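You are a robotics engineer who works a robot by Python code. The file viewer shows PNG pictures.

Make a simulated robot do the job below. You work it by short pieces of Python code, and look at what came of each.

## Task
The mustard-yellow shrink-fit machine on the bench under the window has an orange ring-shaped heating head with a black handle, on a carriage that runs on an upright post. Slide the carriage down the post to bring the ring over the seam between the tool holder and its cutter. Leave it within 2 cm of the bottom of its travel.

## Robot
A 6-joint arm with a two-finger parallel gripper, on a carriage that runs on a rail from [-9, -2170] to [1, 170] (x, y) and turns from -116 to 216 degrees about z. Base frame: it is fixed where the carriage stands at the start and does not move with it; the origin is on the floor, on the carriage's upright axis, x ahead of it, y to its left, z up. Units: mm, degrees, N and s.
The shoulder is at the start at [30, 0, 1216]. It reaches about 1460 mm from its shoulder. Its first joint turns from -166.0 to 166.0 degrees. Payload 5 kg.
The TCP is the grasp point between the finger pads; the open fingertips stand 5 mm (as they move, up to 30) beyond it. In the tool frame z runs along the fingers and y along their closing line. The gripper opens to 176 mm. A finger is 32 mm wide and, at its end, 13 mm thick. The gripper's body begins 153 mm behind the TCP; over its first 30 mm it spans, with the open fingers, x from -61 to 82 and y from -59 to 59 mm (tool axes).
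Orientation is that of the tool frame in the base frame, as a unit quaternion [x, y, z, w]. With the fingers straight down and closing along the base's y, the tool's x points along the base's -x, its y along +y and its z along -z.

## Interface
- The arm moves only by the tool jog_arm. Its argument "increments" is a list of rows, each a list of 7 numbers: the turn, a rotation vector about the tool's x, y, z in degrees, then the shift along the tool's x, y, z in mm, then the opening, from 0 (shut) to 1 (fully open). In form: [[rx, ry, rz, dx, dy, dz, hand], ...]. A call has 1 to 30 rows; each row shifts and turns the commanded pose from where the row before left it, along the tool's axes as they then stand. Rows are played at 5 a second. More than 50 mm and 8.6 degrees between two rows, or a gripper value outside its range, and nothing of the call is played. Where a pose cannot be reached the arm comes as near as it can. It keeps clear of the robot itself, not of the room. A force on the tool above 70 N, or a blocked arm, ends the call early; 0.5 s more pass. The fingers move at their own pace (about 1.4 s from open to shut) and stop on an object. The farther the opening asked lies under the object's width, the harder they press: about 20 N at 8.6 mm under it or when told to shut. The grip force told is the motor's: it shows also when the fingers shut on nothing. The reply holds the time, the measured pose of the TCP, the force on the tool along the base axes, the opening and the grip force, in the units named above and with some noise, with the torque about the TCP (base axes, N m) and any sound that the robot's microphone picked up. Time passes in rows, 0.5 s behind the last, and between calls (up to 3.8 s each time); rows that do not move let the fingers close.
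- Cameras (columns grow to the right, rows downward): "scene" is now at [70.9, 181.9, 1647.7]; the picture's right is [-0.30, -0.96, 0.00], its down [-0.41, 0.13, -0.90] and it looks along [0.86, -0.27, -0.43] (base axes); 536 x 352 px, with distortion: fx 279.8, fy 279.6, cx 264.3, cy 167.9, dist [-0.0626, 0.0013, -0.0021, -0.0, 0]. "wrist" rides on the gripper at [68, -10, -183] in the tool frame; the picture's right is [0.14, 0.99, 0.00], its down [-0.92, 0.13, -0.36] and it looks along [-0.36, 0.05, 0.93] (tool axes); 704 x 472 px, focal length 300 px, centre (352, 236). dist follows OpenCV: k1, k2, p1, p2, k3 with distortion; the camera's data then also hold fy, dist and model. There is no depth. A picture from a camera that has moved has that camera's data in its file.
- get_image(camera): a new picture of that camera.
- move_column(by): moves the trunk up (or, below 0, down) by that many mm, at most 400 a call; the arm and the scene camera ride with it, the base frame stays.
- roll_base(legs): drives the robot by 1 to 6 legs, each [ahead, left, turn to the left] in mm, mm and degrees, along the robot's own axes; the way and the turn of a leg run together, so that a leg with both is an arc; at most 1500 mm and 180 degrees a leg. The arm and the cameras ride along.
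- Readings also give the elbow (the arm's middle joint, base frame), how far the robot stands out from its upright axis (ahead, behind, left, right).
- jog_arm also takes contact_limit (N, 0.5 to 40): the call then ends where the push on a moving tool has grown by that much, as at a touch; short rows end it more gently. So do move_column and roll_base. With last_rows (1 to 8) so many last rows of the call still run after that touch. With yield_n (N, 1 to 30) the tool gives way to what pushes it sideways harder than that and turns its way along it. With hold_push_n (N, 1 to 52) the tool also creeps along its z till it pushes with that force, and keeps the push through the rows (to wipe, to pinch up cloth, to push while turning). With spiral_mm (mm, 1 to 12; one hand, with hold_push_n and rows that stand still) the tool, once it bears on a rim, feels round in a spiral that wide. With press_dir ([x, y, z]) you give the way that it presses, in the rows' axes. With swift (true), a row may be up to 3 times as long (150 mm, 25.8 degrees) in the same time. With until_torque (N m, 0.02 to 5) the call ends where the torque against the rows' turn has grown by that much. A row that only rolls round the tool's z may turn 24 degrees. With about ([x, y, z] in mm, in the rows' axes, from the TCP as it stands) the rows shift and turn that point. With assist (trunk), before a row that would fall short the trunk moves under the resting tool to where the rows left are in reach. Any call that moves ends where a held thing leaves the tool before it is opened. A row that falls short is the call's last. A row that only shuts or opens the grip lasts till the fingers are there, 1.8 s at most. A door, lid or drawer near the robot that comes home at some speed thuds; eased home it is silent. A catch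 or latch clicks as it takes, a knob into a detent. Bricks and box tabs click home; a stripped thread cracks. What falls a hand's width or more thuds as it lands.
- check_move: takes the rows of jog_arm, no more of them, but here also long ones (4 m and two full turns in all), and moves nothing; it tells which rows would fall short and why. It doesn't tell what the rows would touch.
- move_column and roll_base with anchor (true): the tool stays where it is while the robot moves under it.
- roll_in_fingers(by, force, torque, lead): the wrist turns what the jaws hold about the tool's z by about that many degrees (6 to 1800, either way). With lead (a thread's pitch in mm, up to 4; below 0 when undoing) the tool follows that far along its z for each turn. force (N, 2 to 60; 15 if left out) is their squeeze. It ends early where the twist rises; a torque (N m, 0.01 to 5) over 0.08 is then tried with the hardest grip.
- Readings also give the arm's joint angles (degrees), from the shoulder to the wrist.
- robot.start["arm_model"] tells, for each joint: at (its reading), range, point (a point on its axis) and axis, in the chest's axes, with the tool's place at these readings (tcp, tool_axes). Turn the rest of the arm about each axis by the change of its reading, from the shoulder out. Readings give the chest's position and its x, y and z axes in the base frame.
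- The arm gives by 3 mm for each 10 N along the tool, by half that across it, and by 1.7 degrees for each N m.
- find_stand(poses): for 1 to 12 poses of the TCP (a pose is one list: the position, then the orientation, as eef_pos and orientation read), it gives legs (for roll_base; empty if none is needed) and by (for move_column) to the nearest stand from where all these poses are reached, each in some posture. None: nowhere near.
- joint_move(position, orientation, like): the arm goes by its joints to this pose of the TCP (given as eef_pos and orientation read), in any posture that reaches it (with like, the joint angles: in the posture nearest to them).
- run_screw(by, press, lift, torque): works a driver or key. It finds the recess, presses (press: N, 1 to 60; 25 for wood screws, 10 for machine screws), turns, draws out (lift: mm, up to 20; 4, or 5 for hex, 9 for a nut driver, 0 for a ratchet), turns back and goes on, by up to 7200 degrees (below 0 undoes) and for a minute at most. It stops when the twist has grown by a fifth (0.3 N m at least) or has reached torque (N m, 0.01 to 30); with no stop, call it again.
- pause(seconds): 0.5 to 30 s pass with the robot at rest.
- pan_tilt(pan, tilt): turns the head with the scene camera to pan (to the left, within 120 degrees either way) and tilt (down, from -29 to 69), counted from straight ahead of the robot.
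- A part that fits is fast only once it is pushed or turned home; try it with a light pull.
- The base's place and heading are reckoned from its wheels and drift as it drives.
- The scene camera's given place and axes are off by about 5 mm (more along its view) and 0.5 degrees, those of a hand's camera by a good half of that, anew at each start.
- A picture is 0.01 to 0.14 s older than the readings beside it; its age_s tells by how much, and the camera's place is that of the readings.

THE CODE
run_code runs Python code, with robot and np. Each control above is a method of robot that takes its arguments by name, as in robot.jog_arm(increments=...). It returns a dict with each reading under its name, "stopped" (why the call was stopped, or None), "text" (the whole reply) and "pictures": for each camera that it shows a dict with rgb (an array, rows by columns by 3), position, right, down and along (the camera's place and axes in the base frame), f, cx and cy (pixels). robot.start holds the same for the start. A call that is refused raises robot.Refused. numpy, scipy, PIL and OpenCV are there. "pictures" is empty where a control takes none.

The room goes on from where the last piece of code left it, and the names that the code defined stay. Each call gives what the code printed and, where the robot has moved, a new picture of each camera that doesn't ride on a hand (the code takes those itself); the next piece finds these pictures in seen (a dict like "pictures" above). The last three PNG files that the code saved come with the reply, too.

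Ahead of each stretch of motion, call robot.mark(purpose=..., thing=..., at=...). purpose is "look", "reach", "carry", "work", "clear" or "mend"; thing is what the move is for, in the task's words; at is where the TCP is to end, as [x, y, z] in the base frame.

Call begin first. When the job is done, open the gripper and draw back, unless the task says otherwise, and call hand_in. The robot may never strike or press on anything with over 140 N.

Request:
begin()

```text
The code runs in /workdir/runs/start0.
time: 0.0
eef_pos: [634.0, -77.9, 1490.5]
orientation: [0.0, 1.0, 0.0, 0.0]
wrist_force: [0.6, 0.0, 0.0]
moment: [-0.01, -0.01, 0.02]
width: 176.1
grasp_force: 0.0
joint angles: [7.4, 8.2, 0.0, 90.8, 0.0, 81.0, -7.4]
elbow: [165.5, -16.8, 1853.2]
trunk travel left (down, up): [-183.0, 167.0]
robot x, y, heading: [5.9, 1.5, 0.0]
stands out: [695.0, 247.0, 400.0, 2401.0]
chest position: [0.9, -0.5, 1216.2]
chest axes: [[1.0, 0.0, 0.0], [0.0, 1.0, 0.0], [0.0, 0.0, 1.0]]
head pan, tilt: [-17.2, 25.7]
at 0 s; pictures: scene
```

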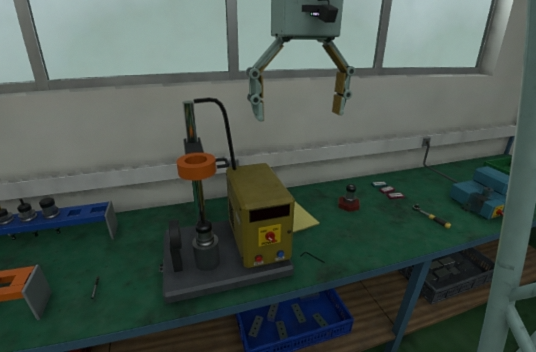

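```python
from PIL import Image
import cv2
print(robot.start.keys())
for k,v in robot.start.items():
    if k not in('pictures',): print(k, v)
s=robot.get_image(camera='scene'); w=robot.get_image(camera='wrist')
print(s.keys())
S0=s['pictures']['scene']; W0=w['pictures']['wrist']
for P in (S0,W0):
    print({k:v for k,v in P.items() if k!='rgb'})
def save(P,name,box=None,sc=2):
    im=Image.fromarray(np.asarray(P['rgb']).astype('uint8'))
    if box: im=im.crop(box)
    im=im.resize((int(im.width*sc),int(im.height*sc)),Image.BICUBIC)
    im.save(name)
save(S0,'s0.png',sc=2.5); save(S0,'s0c.png',(140,80,320,310),5); save(W0,'w0.png',sc=2)
```

```text
dict_keys(['stopped', 'text', 'time', 'eef_pos', 'orientation', 'wrist_force', 'moment', 'width', 'grasp_force', 'joint angles', 'elbow', 'trunk travel left (down, up)', 'robot x, y, heading', 'stands out', 'chest position', 'chest axes', 'head pan, tilt', 'pictures', 'arm_model'])
stopped None
text time: 0.0
eef_pos: [634.0, -77.9, 1490.5]
orientation: [0.0, 1.0, 0.0, 0.0]
wrist_force: [0.6, 0.0, 0.0]
moment: [-0.01, -0.01, 0.02]
width: 176.1
grasp_force: 0.0
joint angles: [7.4, 8.2, 0.0, 90.8, 0.0, 81.0, -7.4]
elbow: [165.5, -16.8, 1853.2]
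trunk travel left (down, up): [-183.0, 167.0]
robot x, y, heading: [5.9, 1.5, 0.0]
stands out: [695.0, 247.0, 400.0, 2401.0]
chest position: [0.9, -0.5, 1216.2]
chest axes: [[1.0, 0.0, 0.0], [0.0, 1.0, 0.0], [0.0, 0.0, 1.0]]
head pan, tilt: [-17.2, 25.7]
time 0.0
eef_pos [634.0, -77.9, 1490.5]
orientation [0.0, 1.0, 0.0, 0.0]
wrist_force [0.6, 0.0, 0.0]
moment [-0.01, -0.01, 0.02]
width 176.1
grasp_force 0.0
joint angles [7.4, 8.2, 0.0, 90.8, 0.0, 81.0, -7.4]
elbow [165.5, -16.8, 1853.2]
trunk travel left (down, up) [-183.0, 167.0]
robot x, y, heading [5.9, 1.5, 0.0]
stands out [695.0, 247.0, 400.0, 2401.0]
chest position [0.9, -0.5, 1216.2]
chest axes [[1.0, 0.0, 0.0], [0.0, 1.0, 0.0], [0.0, 0.0, 1.0]]
head pan, tilt [-17.2, 25.7]
arm_model {'at': [7.36, 8.2, 0.0, 90.83, 0.0, 80.96, -7.35], 'range': [[-164.0, 164.0], [-84.0, 118.0], [0.0, 0.0], [2.0, 147.0], [-164.0, 164.0], [-115.0, 115.0], [-172.0, 172.0]], 'point': [[30.0, 0.0, -178.0], [30.0, 0.0, 0.0], [57.6, -3.6, 192.9], [166.1, -17.6, 636.5], [320.5, -37.5, 657.4], [633.8, -78.0, 607.1], [633.8, -78.0, 537.1]], 'axis': [[0.0, 0.0, -1.0], [0.128, 0.9918, 0.0], [0.0, 0.0, 0.0], [0.128, 0.9918, 0.0], [0.9795, -0.1264, -0.157], [0.128, 0.9918, 0.0], [0.0001, 0.0, -1.0]], 'slides': [False, False, False, False, False, False, False], 'tcp': [633.9, -78.0, 274.1], 'tool_axes': [[-1.0, 0.0, -0.0001], [0.0, 1.0, 0.0], [0.0001, 0.0, -1.0]]}
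dict_keys(['stopped', 'text', 'taken', 'pictures'])
{'position': array([  70.9,  181.9, 1647.7]), 'right': array([-0.2957, -0.9553,  0.    ]), 'down': array([-0.4142,  0.1282, -0.9011]), 'along': array([ 0.8608, -0.2665, -0.4336]), 'f': 279.8, 'cx': 264.3, 'cy': 167.9, 'fy': 279.6, 'dist': array([-0.0626,  0.0013, -0.0021, -0.    ,  0.    ]), 'model': 'radial', 'age_s': 0.042}
{'position': array([ 566.4,  -88.1, 1672.3]), 'right': array([-0.1377,  0.9905,  0.0015]), 'down': array([0.9225, 0.1276, 0.3645]), 'along': array([ 0.3608,  0.0515, -0.9312]), 'f': 300.4, 'cx': 352.0, 'cy': 236.0, 'age_s': 0.034}
at 0 s; pictures: s0.png, s0c.png, w0.png
```

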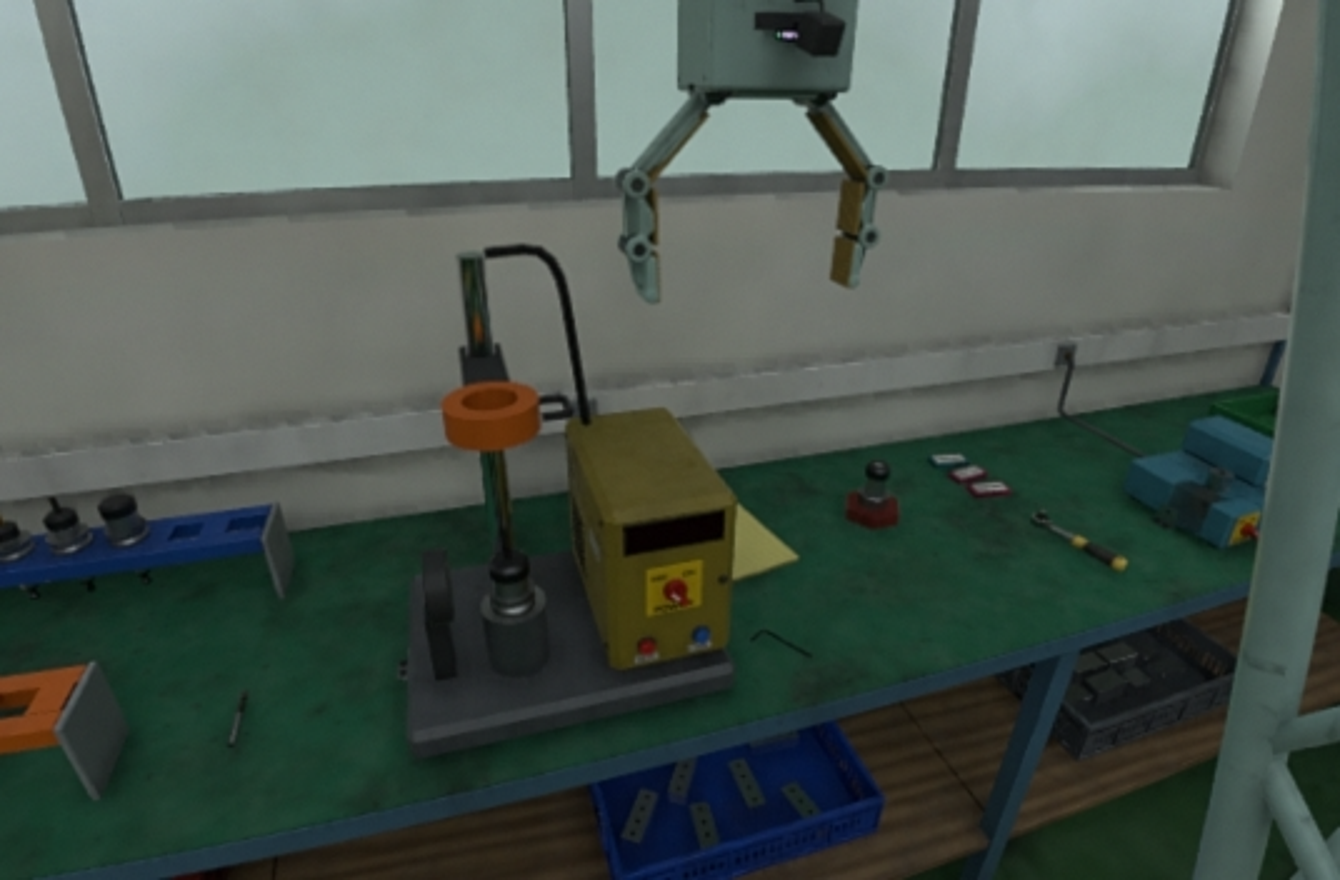

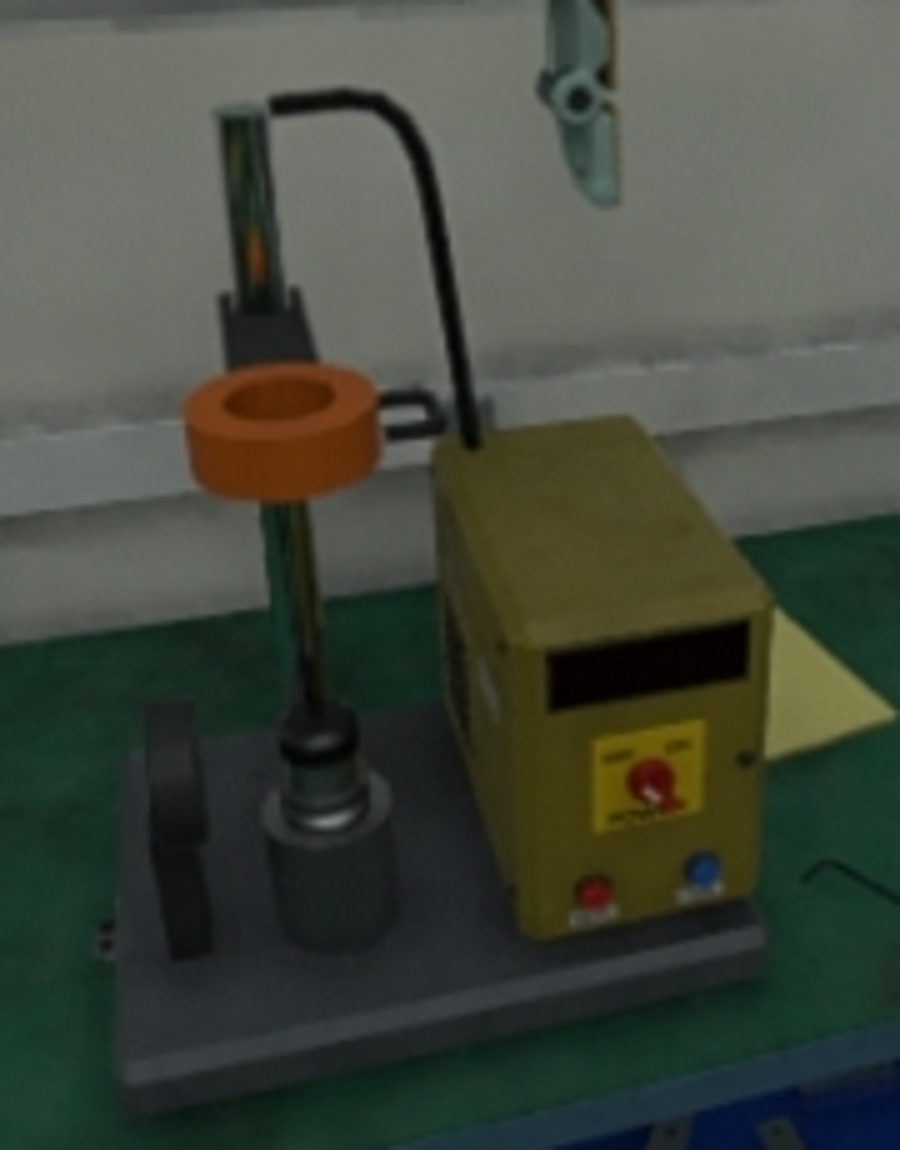

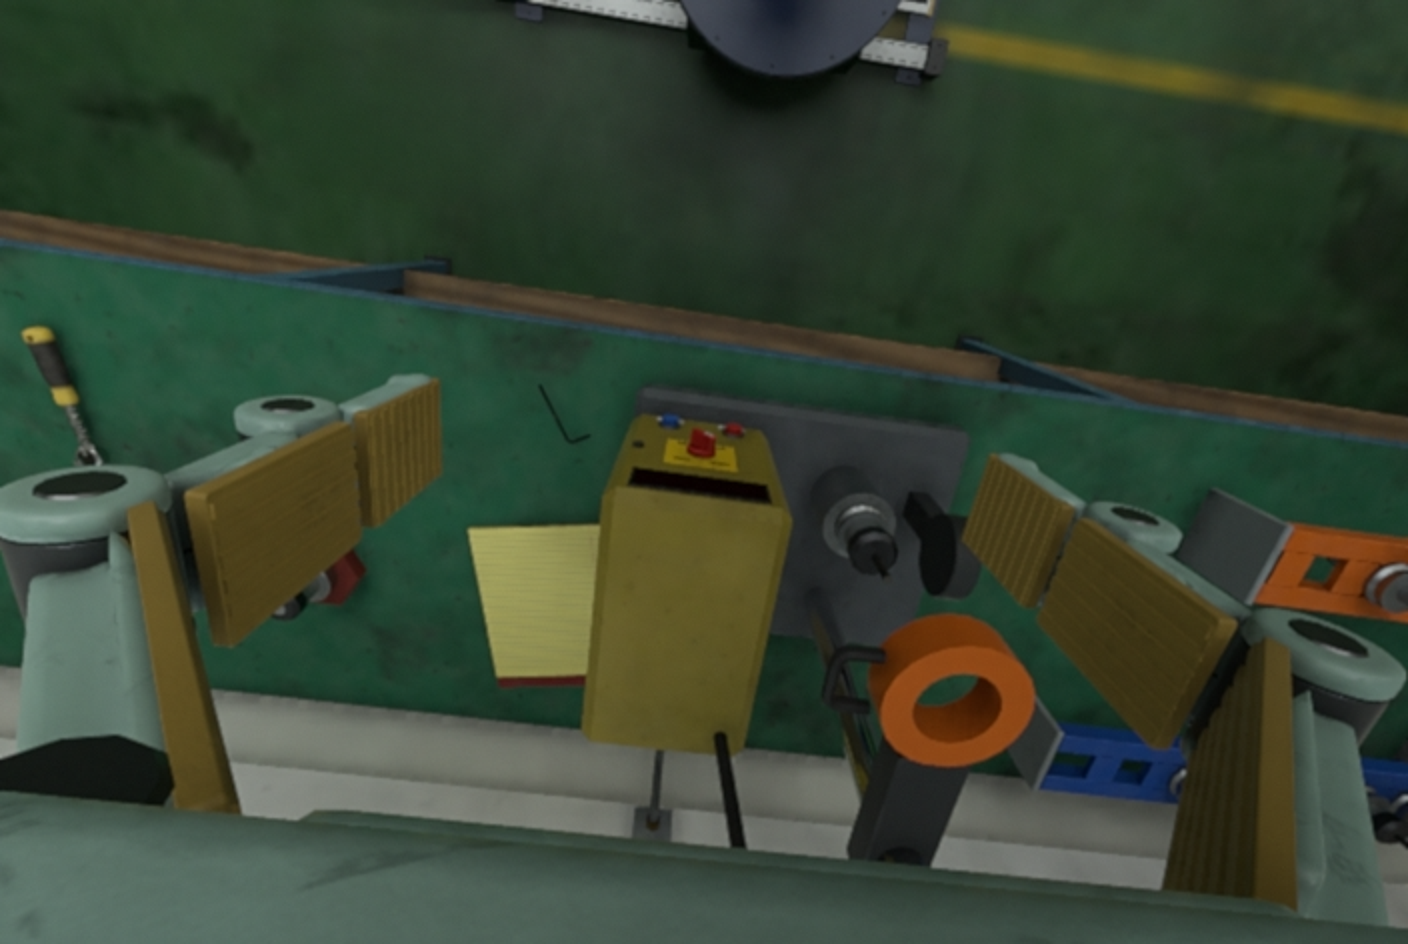

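```python
from PIL import ImageDraw
def avg(cam,n=8):
    Ps=[robot.get_image(camera=cam)['pictures'][cam] for _ in range(n)]
    P=dict(Ps[-1]); P['rgb']=np.mean([np.asarray(p['rgb'],float) for p in Ps],0)
    return P
S0=avg('scene'); W0=avg('wrist')
def zoom(P,name,box,sc,gain=1.0,gamma=0.7,step=10,pts=None):
    a=np.clip(np.asarray(P['rgb'],float)/255*gain,0,1)**gamma*255
    im=Image.fromarray(a.astype('uint8')).crop(box)
    im=im.resize((int(im.width*sc),int(im.height*sc)),Image.BICUBIC)
    d=ImageDraw.Draw(im)
    for u in range((box[0]//step+1)*step,box[2],step):
        x=(u-box[0]+0.5)*sc; d.line([(x,0),(x,8)],fill='cyan'); d.text((x+2,8),str(u),fill='cyan')
    for v in range((box[1]//step+1)*step,box[3],step):
        y=(v-box[1]+0.5)*sc; d.line([(0,y),(8,y)],fill='cyan'); d.text((10,y-5),str(v),fill='cyan')
    if pts is not None:
        for (u,v) in pts:
            x=(u-box[0]+0.5)*sc;y=(v-box[1]+0.5)*sc
            d.ellipse([x-1.5,y-1.5,x+1.5,y+1.5],fill='magenta')
    im.save(name)
def ray(P,u,v):
    if 'dist' in P:
        K=np.array([[P['f'],0,P['cx']],[0,P['fy'],P['cy']],[0,0,1]])
        x,y=cv2.undistortPoints(np.array([[[u,v]]],float),K,np.array(P['dist']))[0,0]
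    else: x=(u-P['cx'])/P['f'];y=(v-P['cy'])/P['f']
    d=np.array(P['along'])+x*np.array(P['right'])+y*np.array(P['down'])
    return np.array(P['position']),d/np.linalg.norm(d)
def proj(P,X):
    X=np.atleast_2d(X)-P['position']
    c=np.stack([X@P['right'],X@P['down'],X@P['along']],1)
    if 'dist' in P:
        K=np.array([[P['f'],0,P['cx']],[0,P['fy'],P['cy']],[0,0,1]])
        return cv2.projectPoints(c,np.zeros(3),np.zeros(3),K,np.array(P['dist']))[0][:,0]
    return np.stack([P['cx']+P['f']*c[:,0]/c[:,2],P['cy']+P['f']*c[:,1]/c[:,2]],1)
def tri(*obs):
    A=np.zeros((3,3));b=np.zeros(3);rs=[]
    for P,u,v in obs:
        o,d=ray(P,u,v);M=np.eye(3)-np.outer(d,d);A+=M;b+=M@o;rs.append((o,M))
    X=np.linalg.solve(A,b)
    return X.round(1),[round(float(np.linalg.norm(M@(X-o))),1) for o,M in rs]
def atz(P,u,v,z):
    o,d=ray(P,u,v);return (o+d*(z-o[2])/d[2]).round(1)
zoom(S0,'a.png',(165,125,255,195),14)
zoom(W0,'b.png',(390,280,530,440),8)
zoom(S0,'c.png',(155,180,305,310),8)
```

```text
at 0 s; pictures: a.png, b.png, c.png
```

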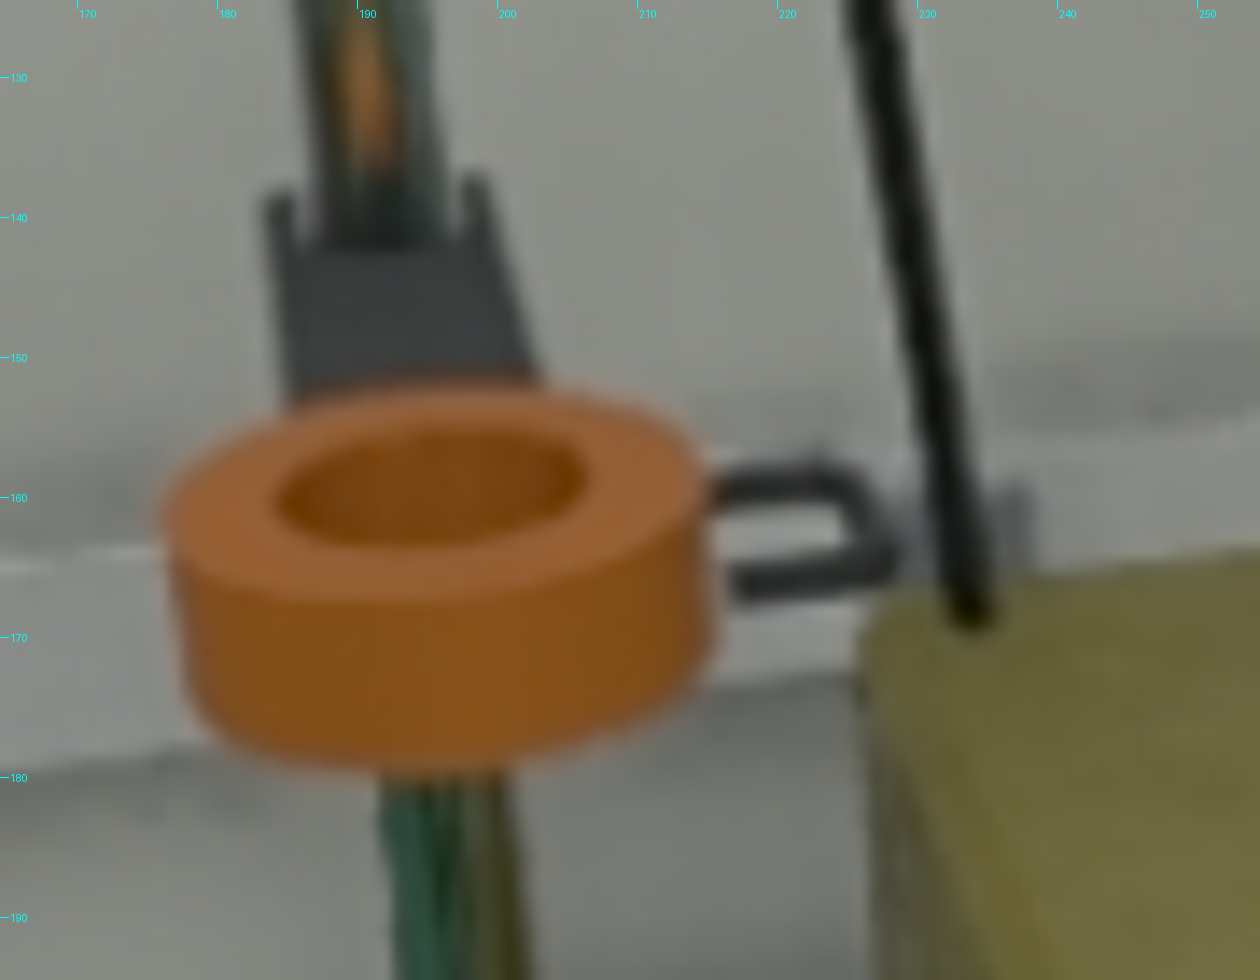

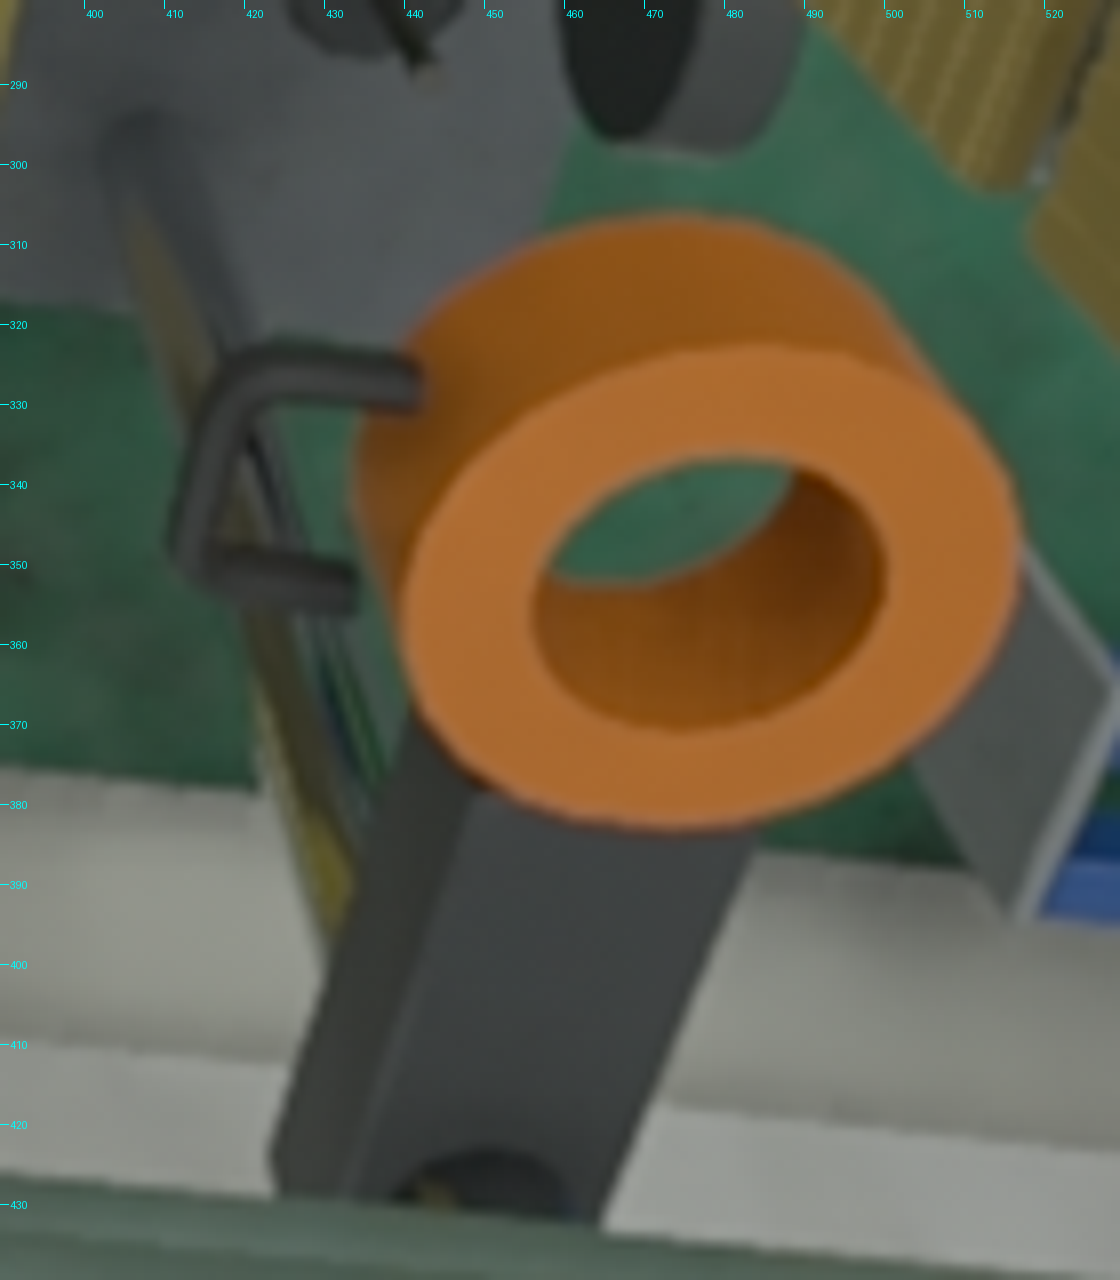

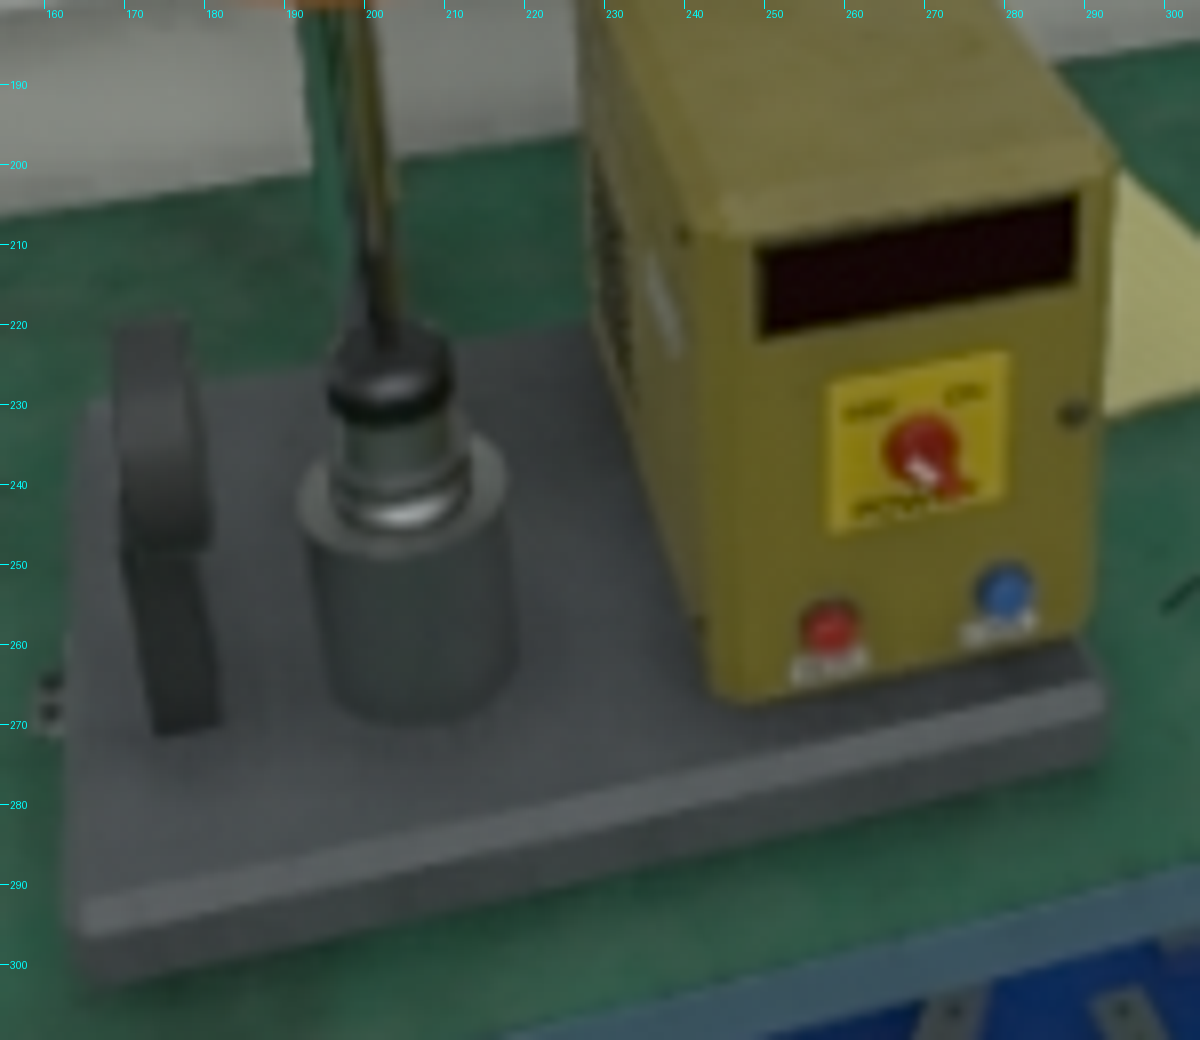

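```python
zoom(W0,'b.png',(280,180,500,390),6)
print('ring top ctr',tri((S0,195.3,159.2),(W0,478,353.5)))
print('handle near corner',tri((S0,227.5,164.8),(W0,418.5,326)))
print('handle far corner',tri((S0,224.5,158.8),(W0,412,350.5)))
print('handle near end',tri((S0,216.5,166.3),(W0,442,328)))
print('red btn',tri((S0,258.3,258.3),(W0,366.5,214.5)))
print('blue btn',tri((S0,280.3,253.7),(W0,335,210)))
print('cable on box',tri((S0,233.8,168.7),(W0,360,367.5)))
print('holder top',tri((S0,203,224.5),(W0,436.5,277)))
```

```text
ring top ctr (array([ 876.9,  153.4, 1303. ]), [0.7, 0.7])
handle near corner (array([ 855.4,   58.9, 1280.5]), [0.4, 0.4])
handle far corner (array([ 905.9,   59.4, 1279.5]), [0.3, 0.3])
handle near end (array([ 851.3,   94.5, 1282.9]), [1.6, 1.6])
red btn (array([788.7, -18.4, 934.3]), [0.2, 0.2])
blue btn (array([ 787.6, -100.2,  934.3]), [0.2, 0.2])
cable on box (array([1.073e+03, 5.000e-01, 1.158e+03]), [0.6, 0.6])
holder top (array([ 879.4,  154.2, 1055.4]), [1.1, 1.1])
at 0 s; pictures: b.png
```

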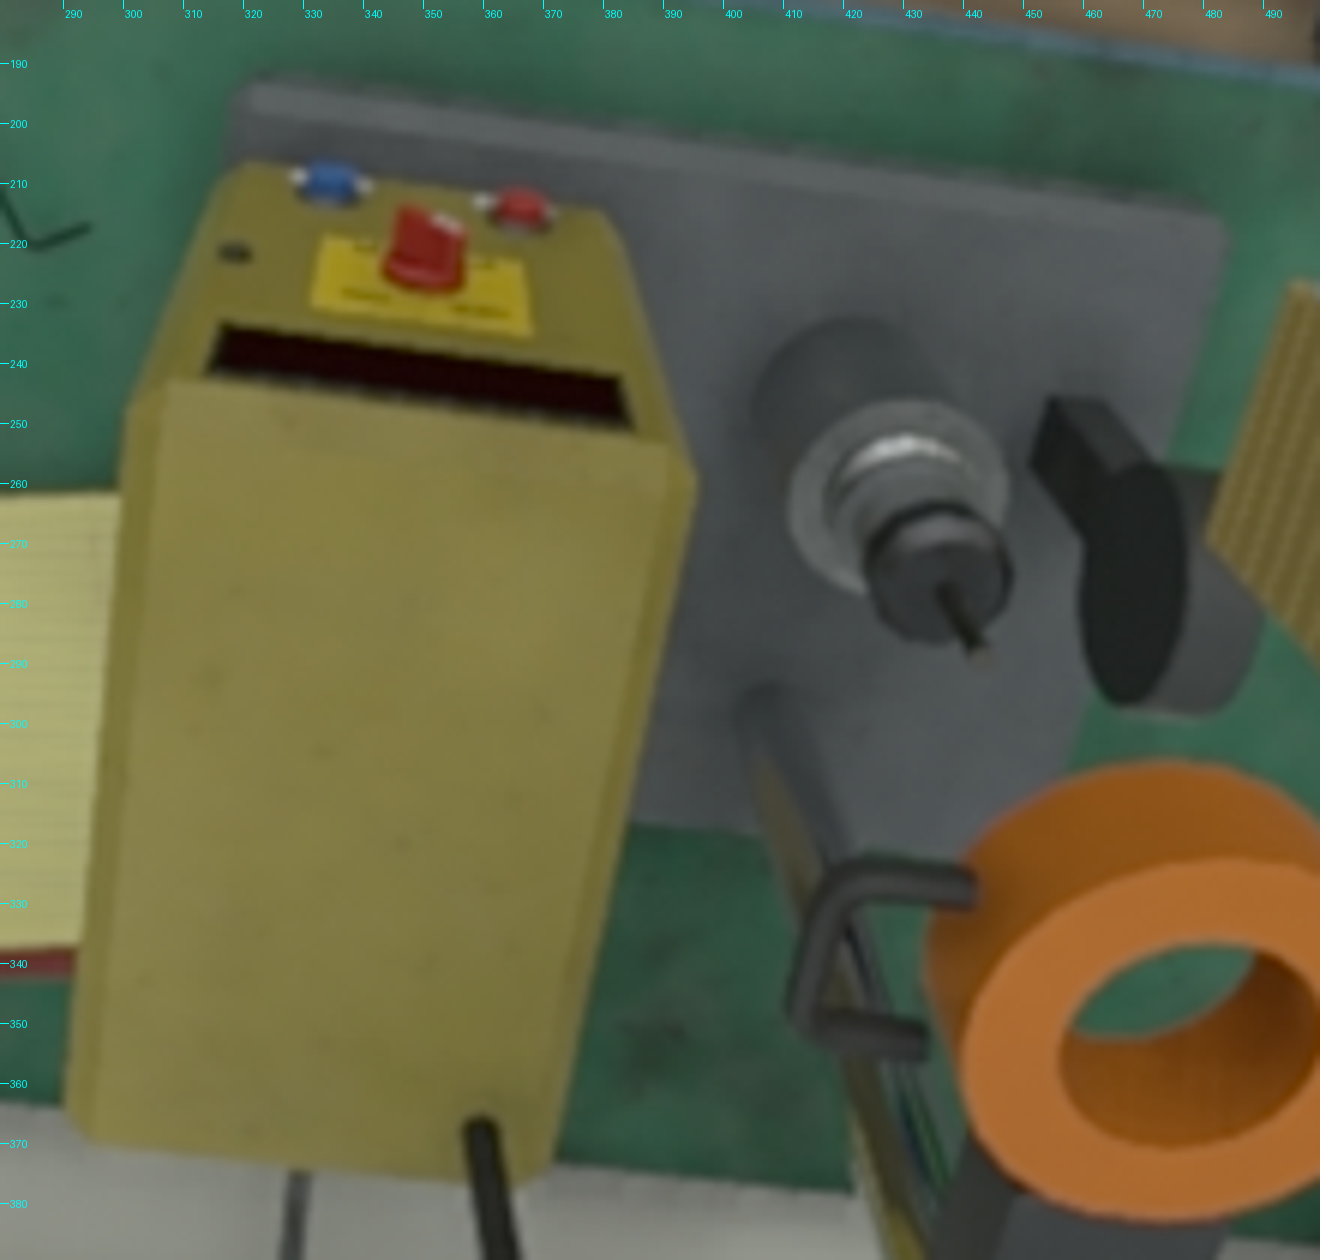

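```python
np.set_printoptions(suppress=True,precision=2)
print('display TL',tri((S0,249,210.3),(W0,385,251)))
print('display TR',tri((S0,289,203.5),(W0,313.5,241.5)))
print('display BL',tri((S0,249,221.8),(W0,383,242.3)))
for uv in [(395.5,259),(390.5,253),(371,374),(366,377),(300,248),(290,365)]:
    print(uv,atz(W0,*uv,1155),atz(W0,*uv,1145))
for uv in [(439.5,357),(517,349),(484,322.5),(473,383),(456,355),(500,351)]:
    print('ring',uv,atz(W0,*uv,1303))
for uv in [(442,328),(418.5,326),(412,350.5),(434,353.5),(410.5,345),(416.5,345),(430,323),(430,329.5)]:
    print('handle',uv,atz(W0,*uv,1280))
print('box bottom FL',tri((S0,245,267),(W0,380.5,215)))
print('plate FL',tri((S0,164.5,293),(W0,483,219.5)))
print('fan bottom',tri((S0,173.5,271),(W0,463.5,246)))
print('post foot',atz(W0,408,299,900))
for uv in [(442.5,288.5)]:
    for z in (1080,1090,1100,1110): print('cutter',atz(W0,*uv,z))
print('fan',tri((S0,174,220),(W0,476,294)))
print('post top'); 
o,d=ray(S0,188.5,102); print(o+d*(1040-o[0])/d[0])
for uv in [(195,101),(214,100),(222,110),(228,140)]:
    o,d=ray(S0,*uv); print('cable',o+d*(1060-o[0])/d[0])
```

```text
display TL (array([ 794.6,    8.9, 1140.5]), [0.1, 0.1])
display TR (array([ 795. , -129.3, 1139.1]), [1.1, 1.1])
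display BL (array([ 795.2,    9.8, 1095. ]), [0.1, 0.1])
(395.5, 259) [ 802.1   29.2 1155. ] [ 806.7   31.4 1145. ]
(390.5, 253) [ 791.1   17.4 1155. ] [ 795.4   19.4 1145. ]
(371, 374) [1092.    28.9 1155. ] [1102.1   31.2 1145. ]
(366, 377) [1102.3   19.1 1155. ] [1112.7   21.2 1145. ]
(300, 248) [ 804.2 -152.9 1155. ] [ 808.8 -154.2 1145. ]
(290, 365) [1090.6 -153.6 1155. ] [1100.8 -154.9 1145. ]
ring (439.5, 357) [ 892.5   96.3 1303. ]
ring (517, 349) [ 860.7  211.5 1303. ]
ring (484, 322.5) [ 819.6  146.1 1303. ]
ring (473, 383) [ 937.9  163.7 1303. ]
ring (456, 355) [ 885.1  120.9 1303. ]
ring (500, 351) [ 868.1  186.6 1303. ]
handle (442, 328) [ 854.7   97.4 1280. ]
handle (418.5, 326) [ 856.1   59.4 1280. ]
handle (412, 350.5) [ 905.7   59.5 1280. ]
handle (434, 353.5) [ 906.9   96.9 1280. ]
handle (410.5, 345) [ 894.9   54.7 1280. ]
handle (416.5, 345) [ 893.5   64.4 1280. ]
handle (430, 323) [ 847.9   76.2 1280. ]
handle (430, 329.5) [ 860.2   79.1 1280. ]
box bottom FL (array([798.4,  25.9, 894.7]), [3.3, 3.3])
plate FL (array([774.9, 309. , 881.3]), [0.7, 0.7])
fan bottom (array([858.2, 275.5, 888.5]), [2.3, 2.3])
post foot [1044.2  149.5  900. ]
cutter [ 894.7  166.2 1080. ]
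cutter [ 889.1  161.9 1090. ]
cutter [ 883.6  157.6 1100. ]
cutter [ 878.   153.3 1110. ]
fan (array([ 899.1,  246.7, 1079. ]), [0.3, 0.3])
post top
[1040.    148.13 1442.7 ]
cable [1060.    125.29 1440.33]
cable [1060.     59.91 1439.29]
cable [1060.     34.06 1401.82]
cable [1060.     18.68 1286.35]
at 0 s; pictures: none, as the robot has not moved
```

```python
from scipy.spatial.transform import Rotation as R, Slerp
def rows_from(p0,R0,ps,Rs,hs):
    rows=[];p=np.array(p0,float);Rc=R0
    for q,Rn,h in zip(ps,Rs,hs):
        rv=(Rc.inv()*Rn).as_rotvec(degrees=True); d=Rc.inv().apply(np.array(q)-p)
        rows.append([*map(float,rv),*map(float,d),float(h)]); p=np.array(q,float);Rc=Rn
    return rows
def ease(n):
    t=np.arange(1,n+1)/n; return t*t*(3-2*t)
Rg=R.from_matrix(np.array([[0,1,0],[1,0,0],[0,0,-1]],float).T)
st=robot.start
p0=np.array(st['eef_pos']);R0=R.from_quat(st['orientation'])
p1=np.array([880.5,71,1365.]); pc=np.array([870,65,1480.])
n=17; e=ease(n)
ps=[(1-t)**2*p0+2*t*(1-t)*pc+t*t*p1 for t in e]
sl=Slerp([0,1],R.concatenate([R0,Rg]))
Rs=[sl(t) for t in e]; hs=[1+(0.54-1)*min(1,t*1.2) for t in e]
rows=rows_from(p0,R0,ps,Rs,hs)
print(np.array(rows))
ck=robot.check_move(increments=rows+[[0,0,0,0,0,80,0.54],[0,0,0,0,0,260,0.54]]); print(ck['text'])
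```

```text
[[  0.     0.     0.9   -4.69   2.84   0.22   0.99]
 [  0.     0.     2.55 -12.92   8.1    0.74   0.98]
 [  0.     0.     3.98 -18.9   13.05   1.48   0.95]
 [  0.     0.     5.18 -22.2   17.72   2.55   0.92]
 [  0.     0.     6.17 -22.77  21.82   3.94   0.88]
 [  0.     0.     6.94 -20.91  24.88   5.61   0.84]
 [  0.     0.     7.49 -17.24  26.43   7.44   0.8 ]
 [  0.     0.     7.82 -12.57  26.18   9.32   0.75]
 [  0.     0.     7.93  -7.77  24.16  11.06   0.7 ]
 [  0.     0.     7.82  -3.62  20.7   12.5    0.65]
 [  0.     0.     7.49  -0.61  16.38  13.45   0.61]
 [  0.     0.     6.94   1.1   11.88  13.76   0.56]
 [  0.     0.     6.17   1.68   7.79  13.28   0.54]
 [  0.     0.     5.18   1.49   4.53  11.91   0.54]
 [  0.     0.     3.98   0.97   2.27   9.6    0.54]
 [  0.     0.     2.55   0.47   0.93   6.36   0.54]
 [  0.     0.     0.9    0.13   0.23   2.28   0.54]]
every row is in reach
at 0 s; pictures: scene
```

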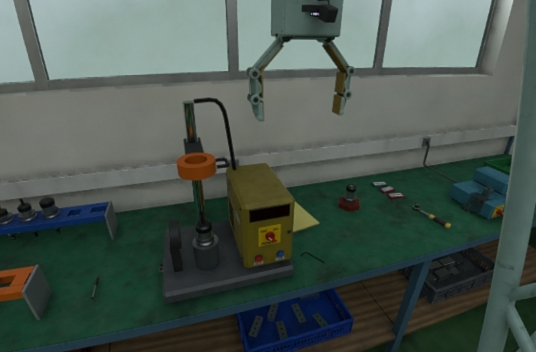

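```python
robot.mark(purpose='reach',thing='black handle of the heating head',at=[880.5,71,1290])
r=robot.jog_arm(increments=rows); print(r['text'])
S1=avg('scene');W1=avg('wrist')
H=np.array([[855,97,1280],[855.5,59,1280],[906,59,1280],[906,97,1280],[878,154,1303],[879,154,1055]])
zoom(W1,'a.png',(0,0,704,472),2,step=50,pts=proj(W1,H))
zoom(S1,'b.png',(150,20,310,220),6,pts=proj(S1,np.vstack([H,r['eef_pos']])))
```

```text
time: 3.9
eef_pos: [880.9, 71.8, 1365.3]
orientation: [0.706, 0.708, 0.0, 0.001]
wrist_force: [0.1, 0.7, -0.7]
moment: [-0.03, -0.05, 0.0]
width: 94.9
grasp_force: 0.0
joint angles: [-4.9, 32.0, 0.0, 68.8, -0.1, 79.1, 94.7]
elbow: [411.0, 32.1, 1743.8]
joints allow a turn about the tool's z of: [70.0, -260.0]
trunk travel left (down, up): [-183.0, 167.0]
robot x, y, heading: [5.9, 1.5, 0.0]
stands out: [958.0, 247.0, 400.0, 2401.0]
chest position: [0.8, -0.4, 1216.2]
chest axes: [[1.0, 0.0, 0.0001], [0.0, 1.0, 0.0], [-0.0001, 0.0, 1.0]]
head pan, tilt: [-17.2, 25.7]
at 4 s; pictures: scene, a.png, b.png
```

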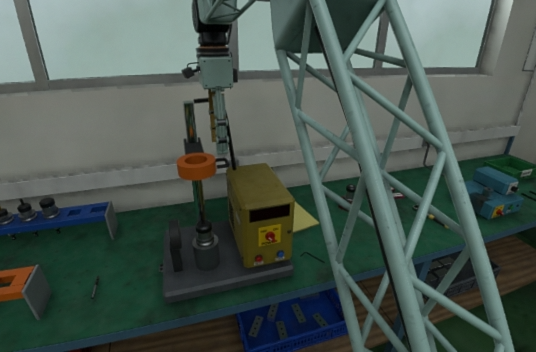

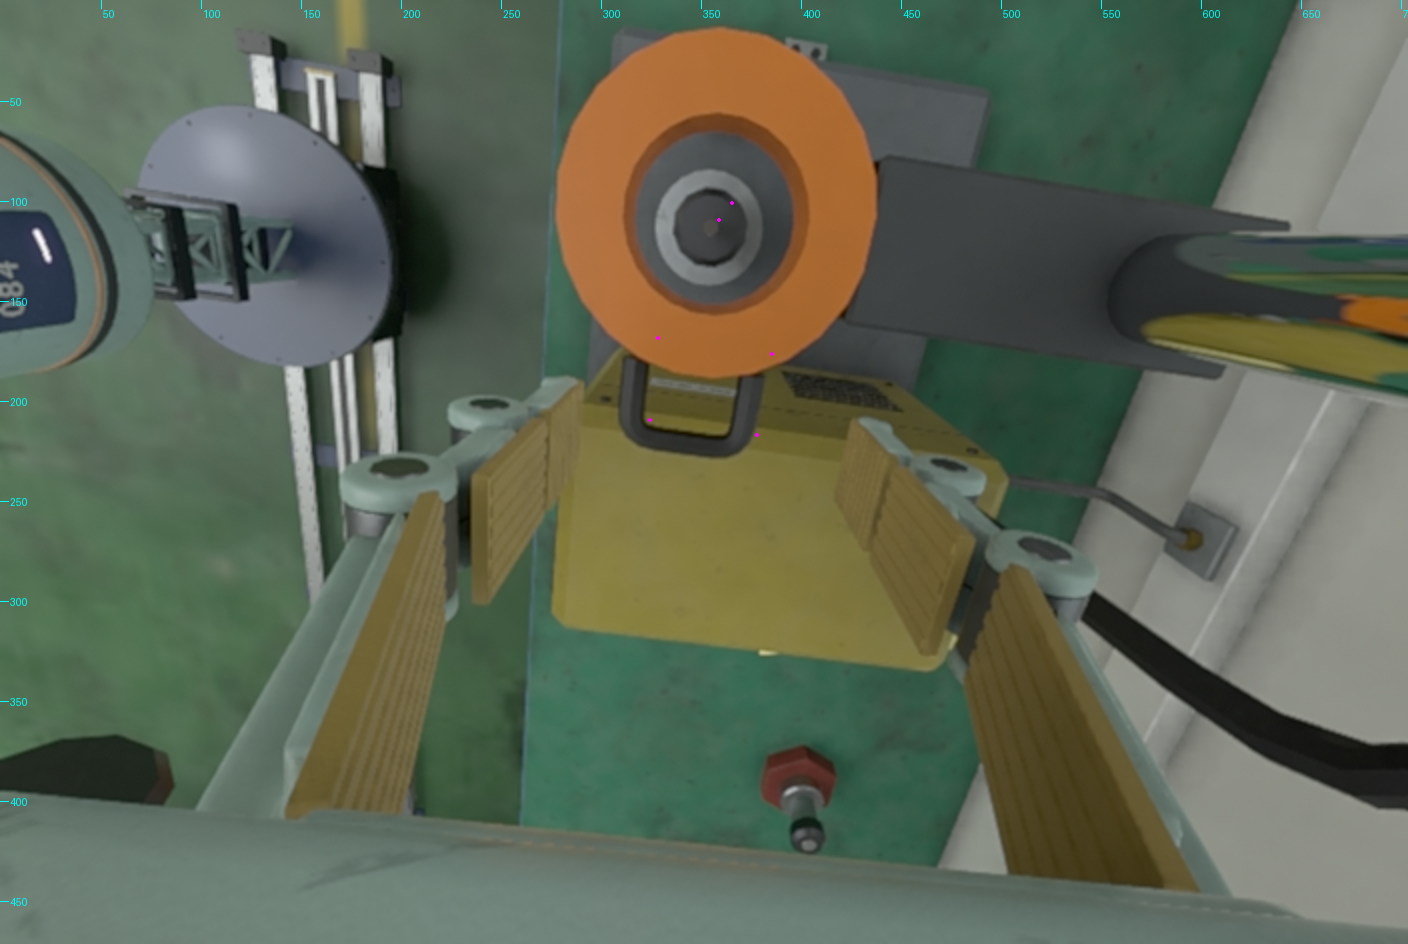

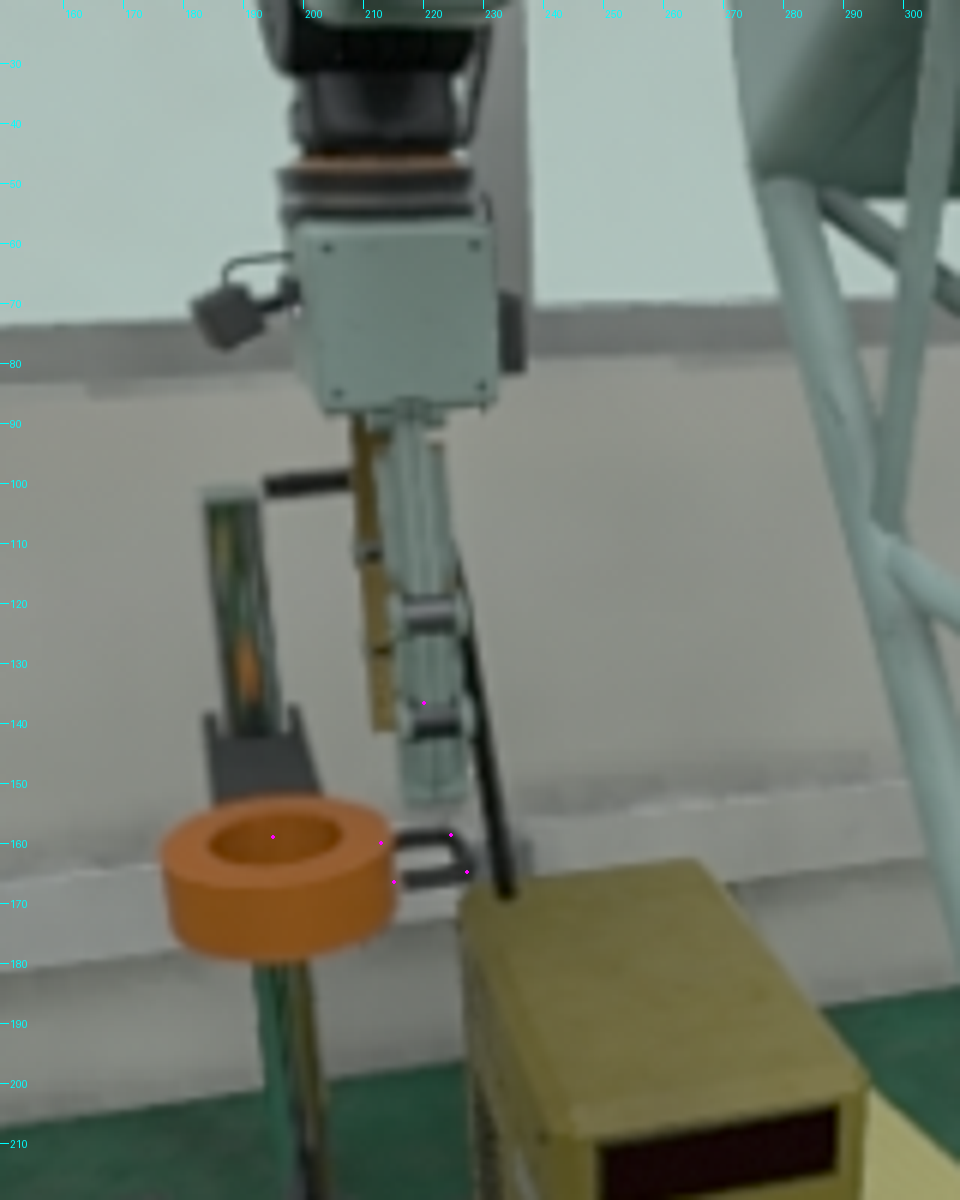

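```python
zoom(W1,'a.png',(260,150,460,290),7)
print({k:v for k,v in W1.items() if k!='rgb'})
for nm,a,b,c in [('near corner',(227.5,164.8),(418.5,326),(316,215)),('far corner',(224.5,158.8),(412,350.5),(368,221.5)),('ring',(195.3,159.2),(478,353.5),(358,108.5)),('holder',(203,224.5),(436.5,277),(355,114))]:
    print(nm,tri((S0,*a),(W1,*c)),tri((W0,*b),(W1,*c)),tri((S0,*a),(W0,*b),(W1,*c)))
for z in (1275,1280,1285):
    print(z,[atz(W1,*uv,z) for uv in [(310,195),(321.5,195),(367.5,200),(379.5,200),(343,226.5),(343,215.5),(350,187.5)]])
print('box',[atz(W1,*uv,1150) for uv in [(400,218),(490,228),(295,206)]])
# fingertips: rays to the pad planes
for uv,x in [((291,190),880.9-47.5),((425,211),880.9+47.5),((417.5,249),880.9+47.5),((434,274),880.9+47.5),((446,230),880.9+47.5)]:
    o,d=ray(W1,*uv);print(uv,o+d*(x-o[0])/d[0])
for uv,x in [((217,153.5),828),((227,153),828),((212,141.5),928)]:
    o,d=ray(S1,*uv);print(uv,o+d*(x-o[0])/d[0])
```

```text
{'position': array([ 869.4,  140.9, 1547.7]), 'right': array([0.99, 0.14, 0.  ]), 'down': array([ 0.13, -0.92,  0.37]), 'along': array([ 0.05, -0.36, -0.93]), 'f': 300.4, 'cx': 352.0, 'cy': 236.0, 'age_s': 0.037}
near corner (array([ 848.7,   57. , 1284.2]), [2.7, 2.7]) (array([ 849.1,   55.9, 1289.5]), [0.0, 0.0]) (array([ 849.8,   57.1, 1285.1]), [3.2, 2.0, 2.7])
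far corner (array([ 896.8,   57.8, 1284.3]), [2.9, 2.9]) (array([ 896.7,   56.1, 1289.9]), [0.5, 0.5]) (array([ 898.1,   57.6, 1285.1]), [3.6, 2.4, 2.8])
ring (array([ 873.2,  150.5, 1303.9]), [2.5, 2.5]) (array([ 872.4,  148.7, 1309.9]), [1.1, 1.1]) (array([ 873.6,  150.9, 1305.3]), [2.5, 1.8, 3.0])
holder (array([ 873.7,  150.2, 1058.6]), [3.3, 3.3]) (array([ 872.6,  147.8, 1071.6]), [1.3, 1.3]) (array([ 874.5,  151. , 1060.6]), [3.2, 3.1, 4.2])
1275 [array([ 840.5,   69.6, 1275. ]), array([ 851.1,   71.1, 1275. ]), array([ 894. ,   72.4, 1275. ]), array([ 905.1,   74. , 1275. ]), array([ 874.8,   43.2, 1275. ]), array([ 873.4,   54.2, 1275. ]), array([ 876.2,   81.8, 1275. ])]
1280 [array([ 841.1,   70.9, 1280. ]), array([ 851.4,   72.4, 1280. ]), array([ 893.5,   73.7, 1280. ]), array([ 904.4,   75.3, 1280. ]), array([ 874.7,   45. , 1280. ]), array([ 873.3,   55.8, 1280. ]), array([ 876.1,   82.9, 1280. ])]
1285 [array([ 841.6,   72.2, 1285. ]), array([ 851.7,   73.7, 1285. ]), array([ 893.1,   75. , 1285. ]), array([ 903.7,   76.5, 1285. ]), array([ 874.6,   46.8, 1285. ]), array([ 873.2,   57.4, 1285. ]), array([ 876.,   84., 1285.])]
box [array([ 954.1,   22.1, 1150. ]), array([1082.5,   25.5, 1150. ]), array([ 808.4,   18.7, 1150. ])]
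(291, 190) [ 833.4    87.54 1337.01]
(425, 211) [ 928.4    88.35 1346.76]
(417.5, 249) [ 928.4    60.95 1350.78]
(434, 274) [ 928.4    64.35 1393.98]
(446, 230) [ 928.4    91.74 1393.87]
(217, 153.5) [ 828.     91.67 1333.44]
(227, 153) [ 828.     62.37 1331.39]
(212, 141.5) [ 928.     92.71 1335.33]
at 4 s; pictures: a.png
```

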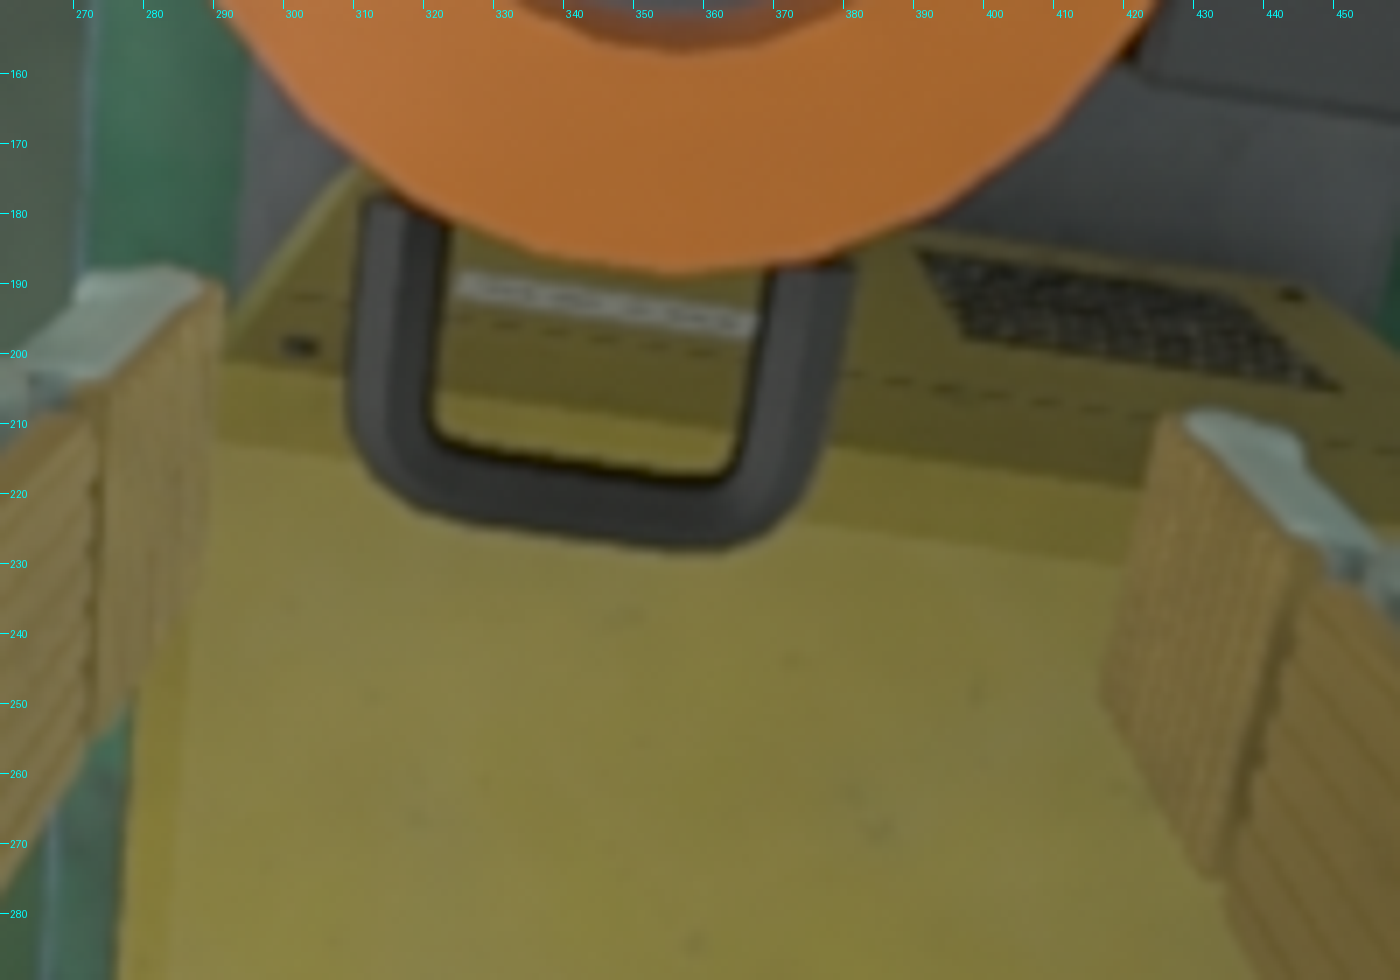

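```python
robot.mark(purpose='reach',thing='black handle of the heating head',at=[872,68,1293])
p2=np.array([871.5,67.5,1293.]); pc=np.array([871.5,67.5,1335.])
e=ease(6)
ps=[(1-t)**2*p1+2*t*(1-t)*pc+t*t*p2 for t in e]
rows=rows_from(p1,Rg,ps,[Rg]*6,[0.54+(0.49-0.54)*t for t in e])
r=robot.jog_arm(increments=rows); print(r['text'])
S2=avg('scene');W2=avg('wrist')
zoom(W2,'a.png',(0,0,704,472),2,step=50)
zoom(S2,'b.png',(160,100,280,220),8)
```

```text
time: 5.4
eef_pos: [872.2, 67.4, 1291.2]
orientation: [0.706, 0.708, -0.002, 0.0]
wrist_force: [0.7, 0.1, -0.9]
moment: [0.01, 0.06, -0.02]
width: 87.0
grasp_force: 0.0
joint angles: [-4.6, 32.5, 0.0, 77.0, -0.1, 70.7, 94.5]
elbow: [415.4, 31.3, 1739.2]
joints allow a turn about the tool's z of: [70.0, -260.0]
trunk travel left (down, up): [-183.0, 167.0]
robot x, y, heading: [5.9, 1.5, 0.0]
stands out: [945.0, 247.0, 400.0, 2401.0]
chest position: [1.0, -0.5, 1216.2]
chest axes: [[1.0, 0.0, -0.0001], [0.0, 1.0, 0.0], [0.0001, 0.0, 1.0]]
head pan, tilt: [-17.2, 25.7]
at 5 s; pictures: scene, a.png, b.png
```

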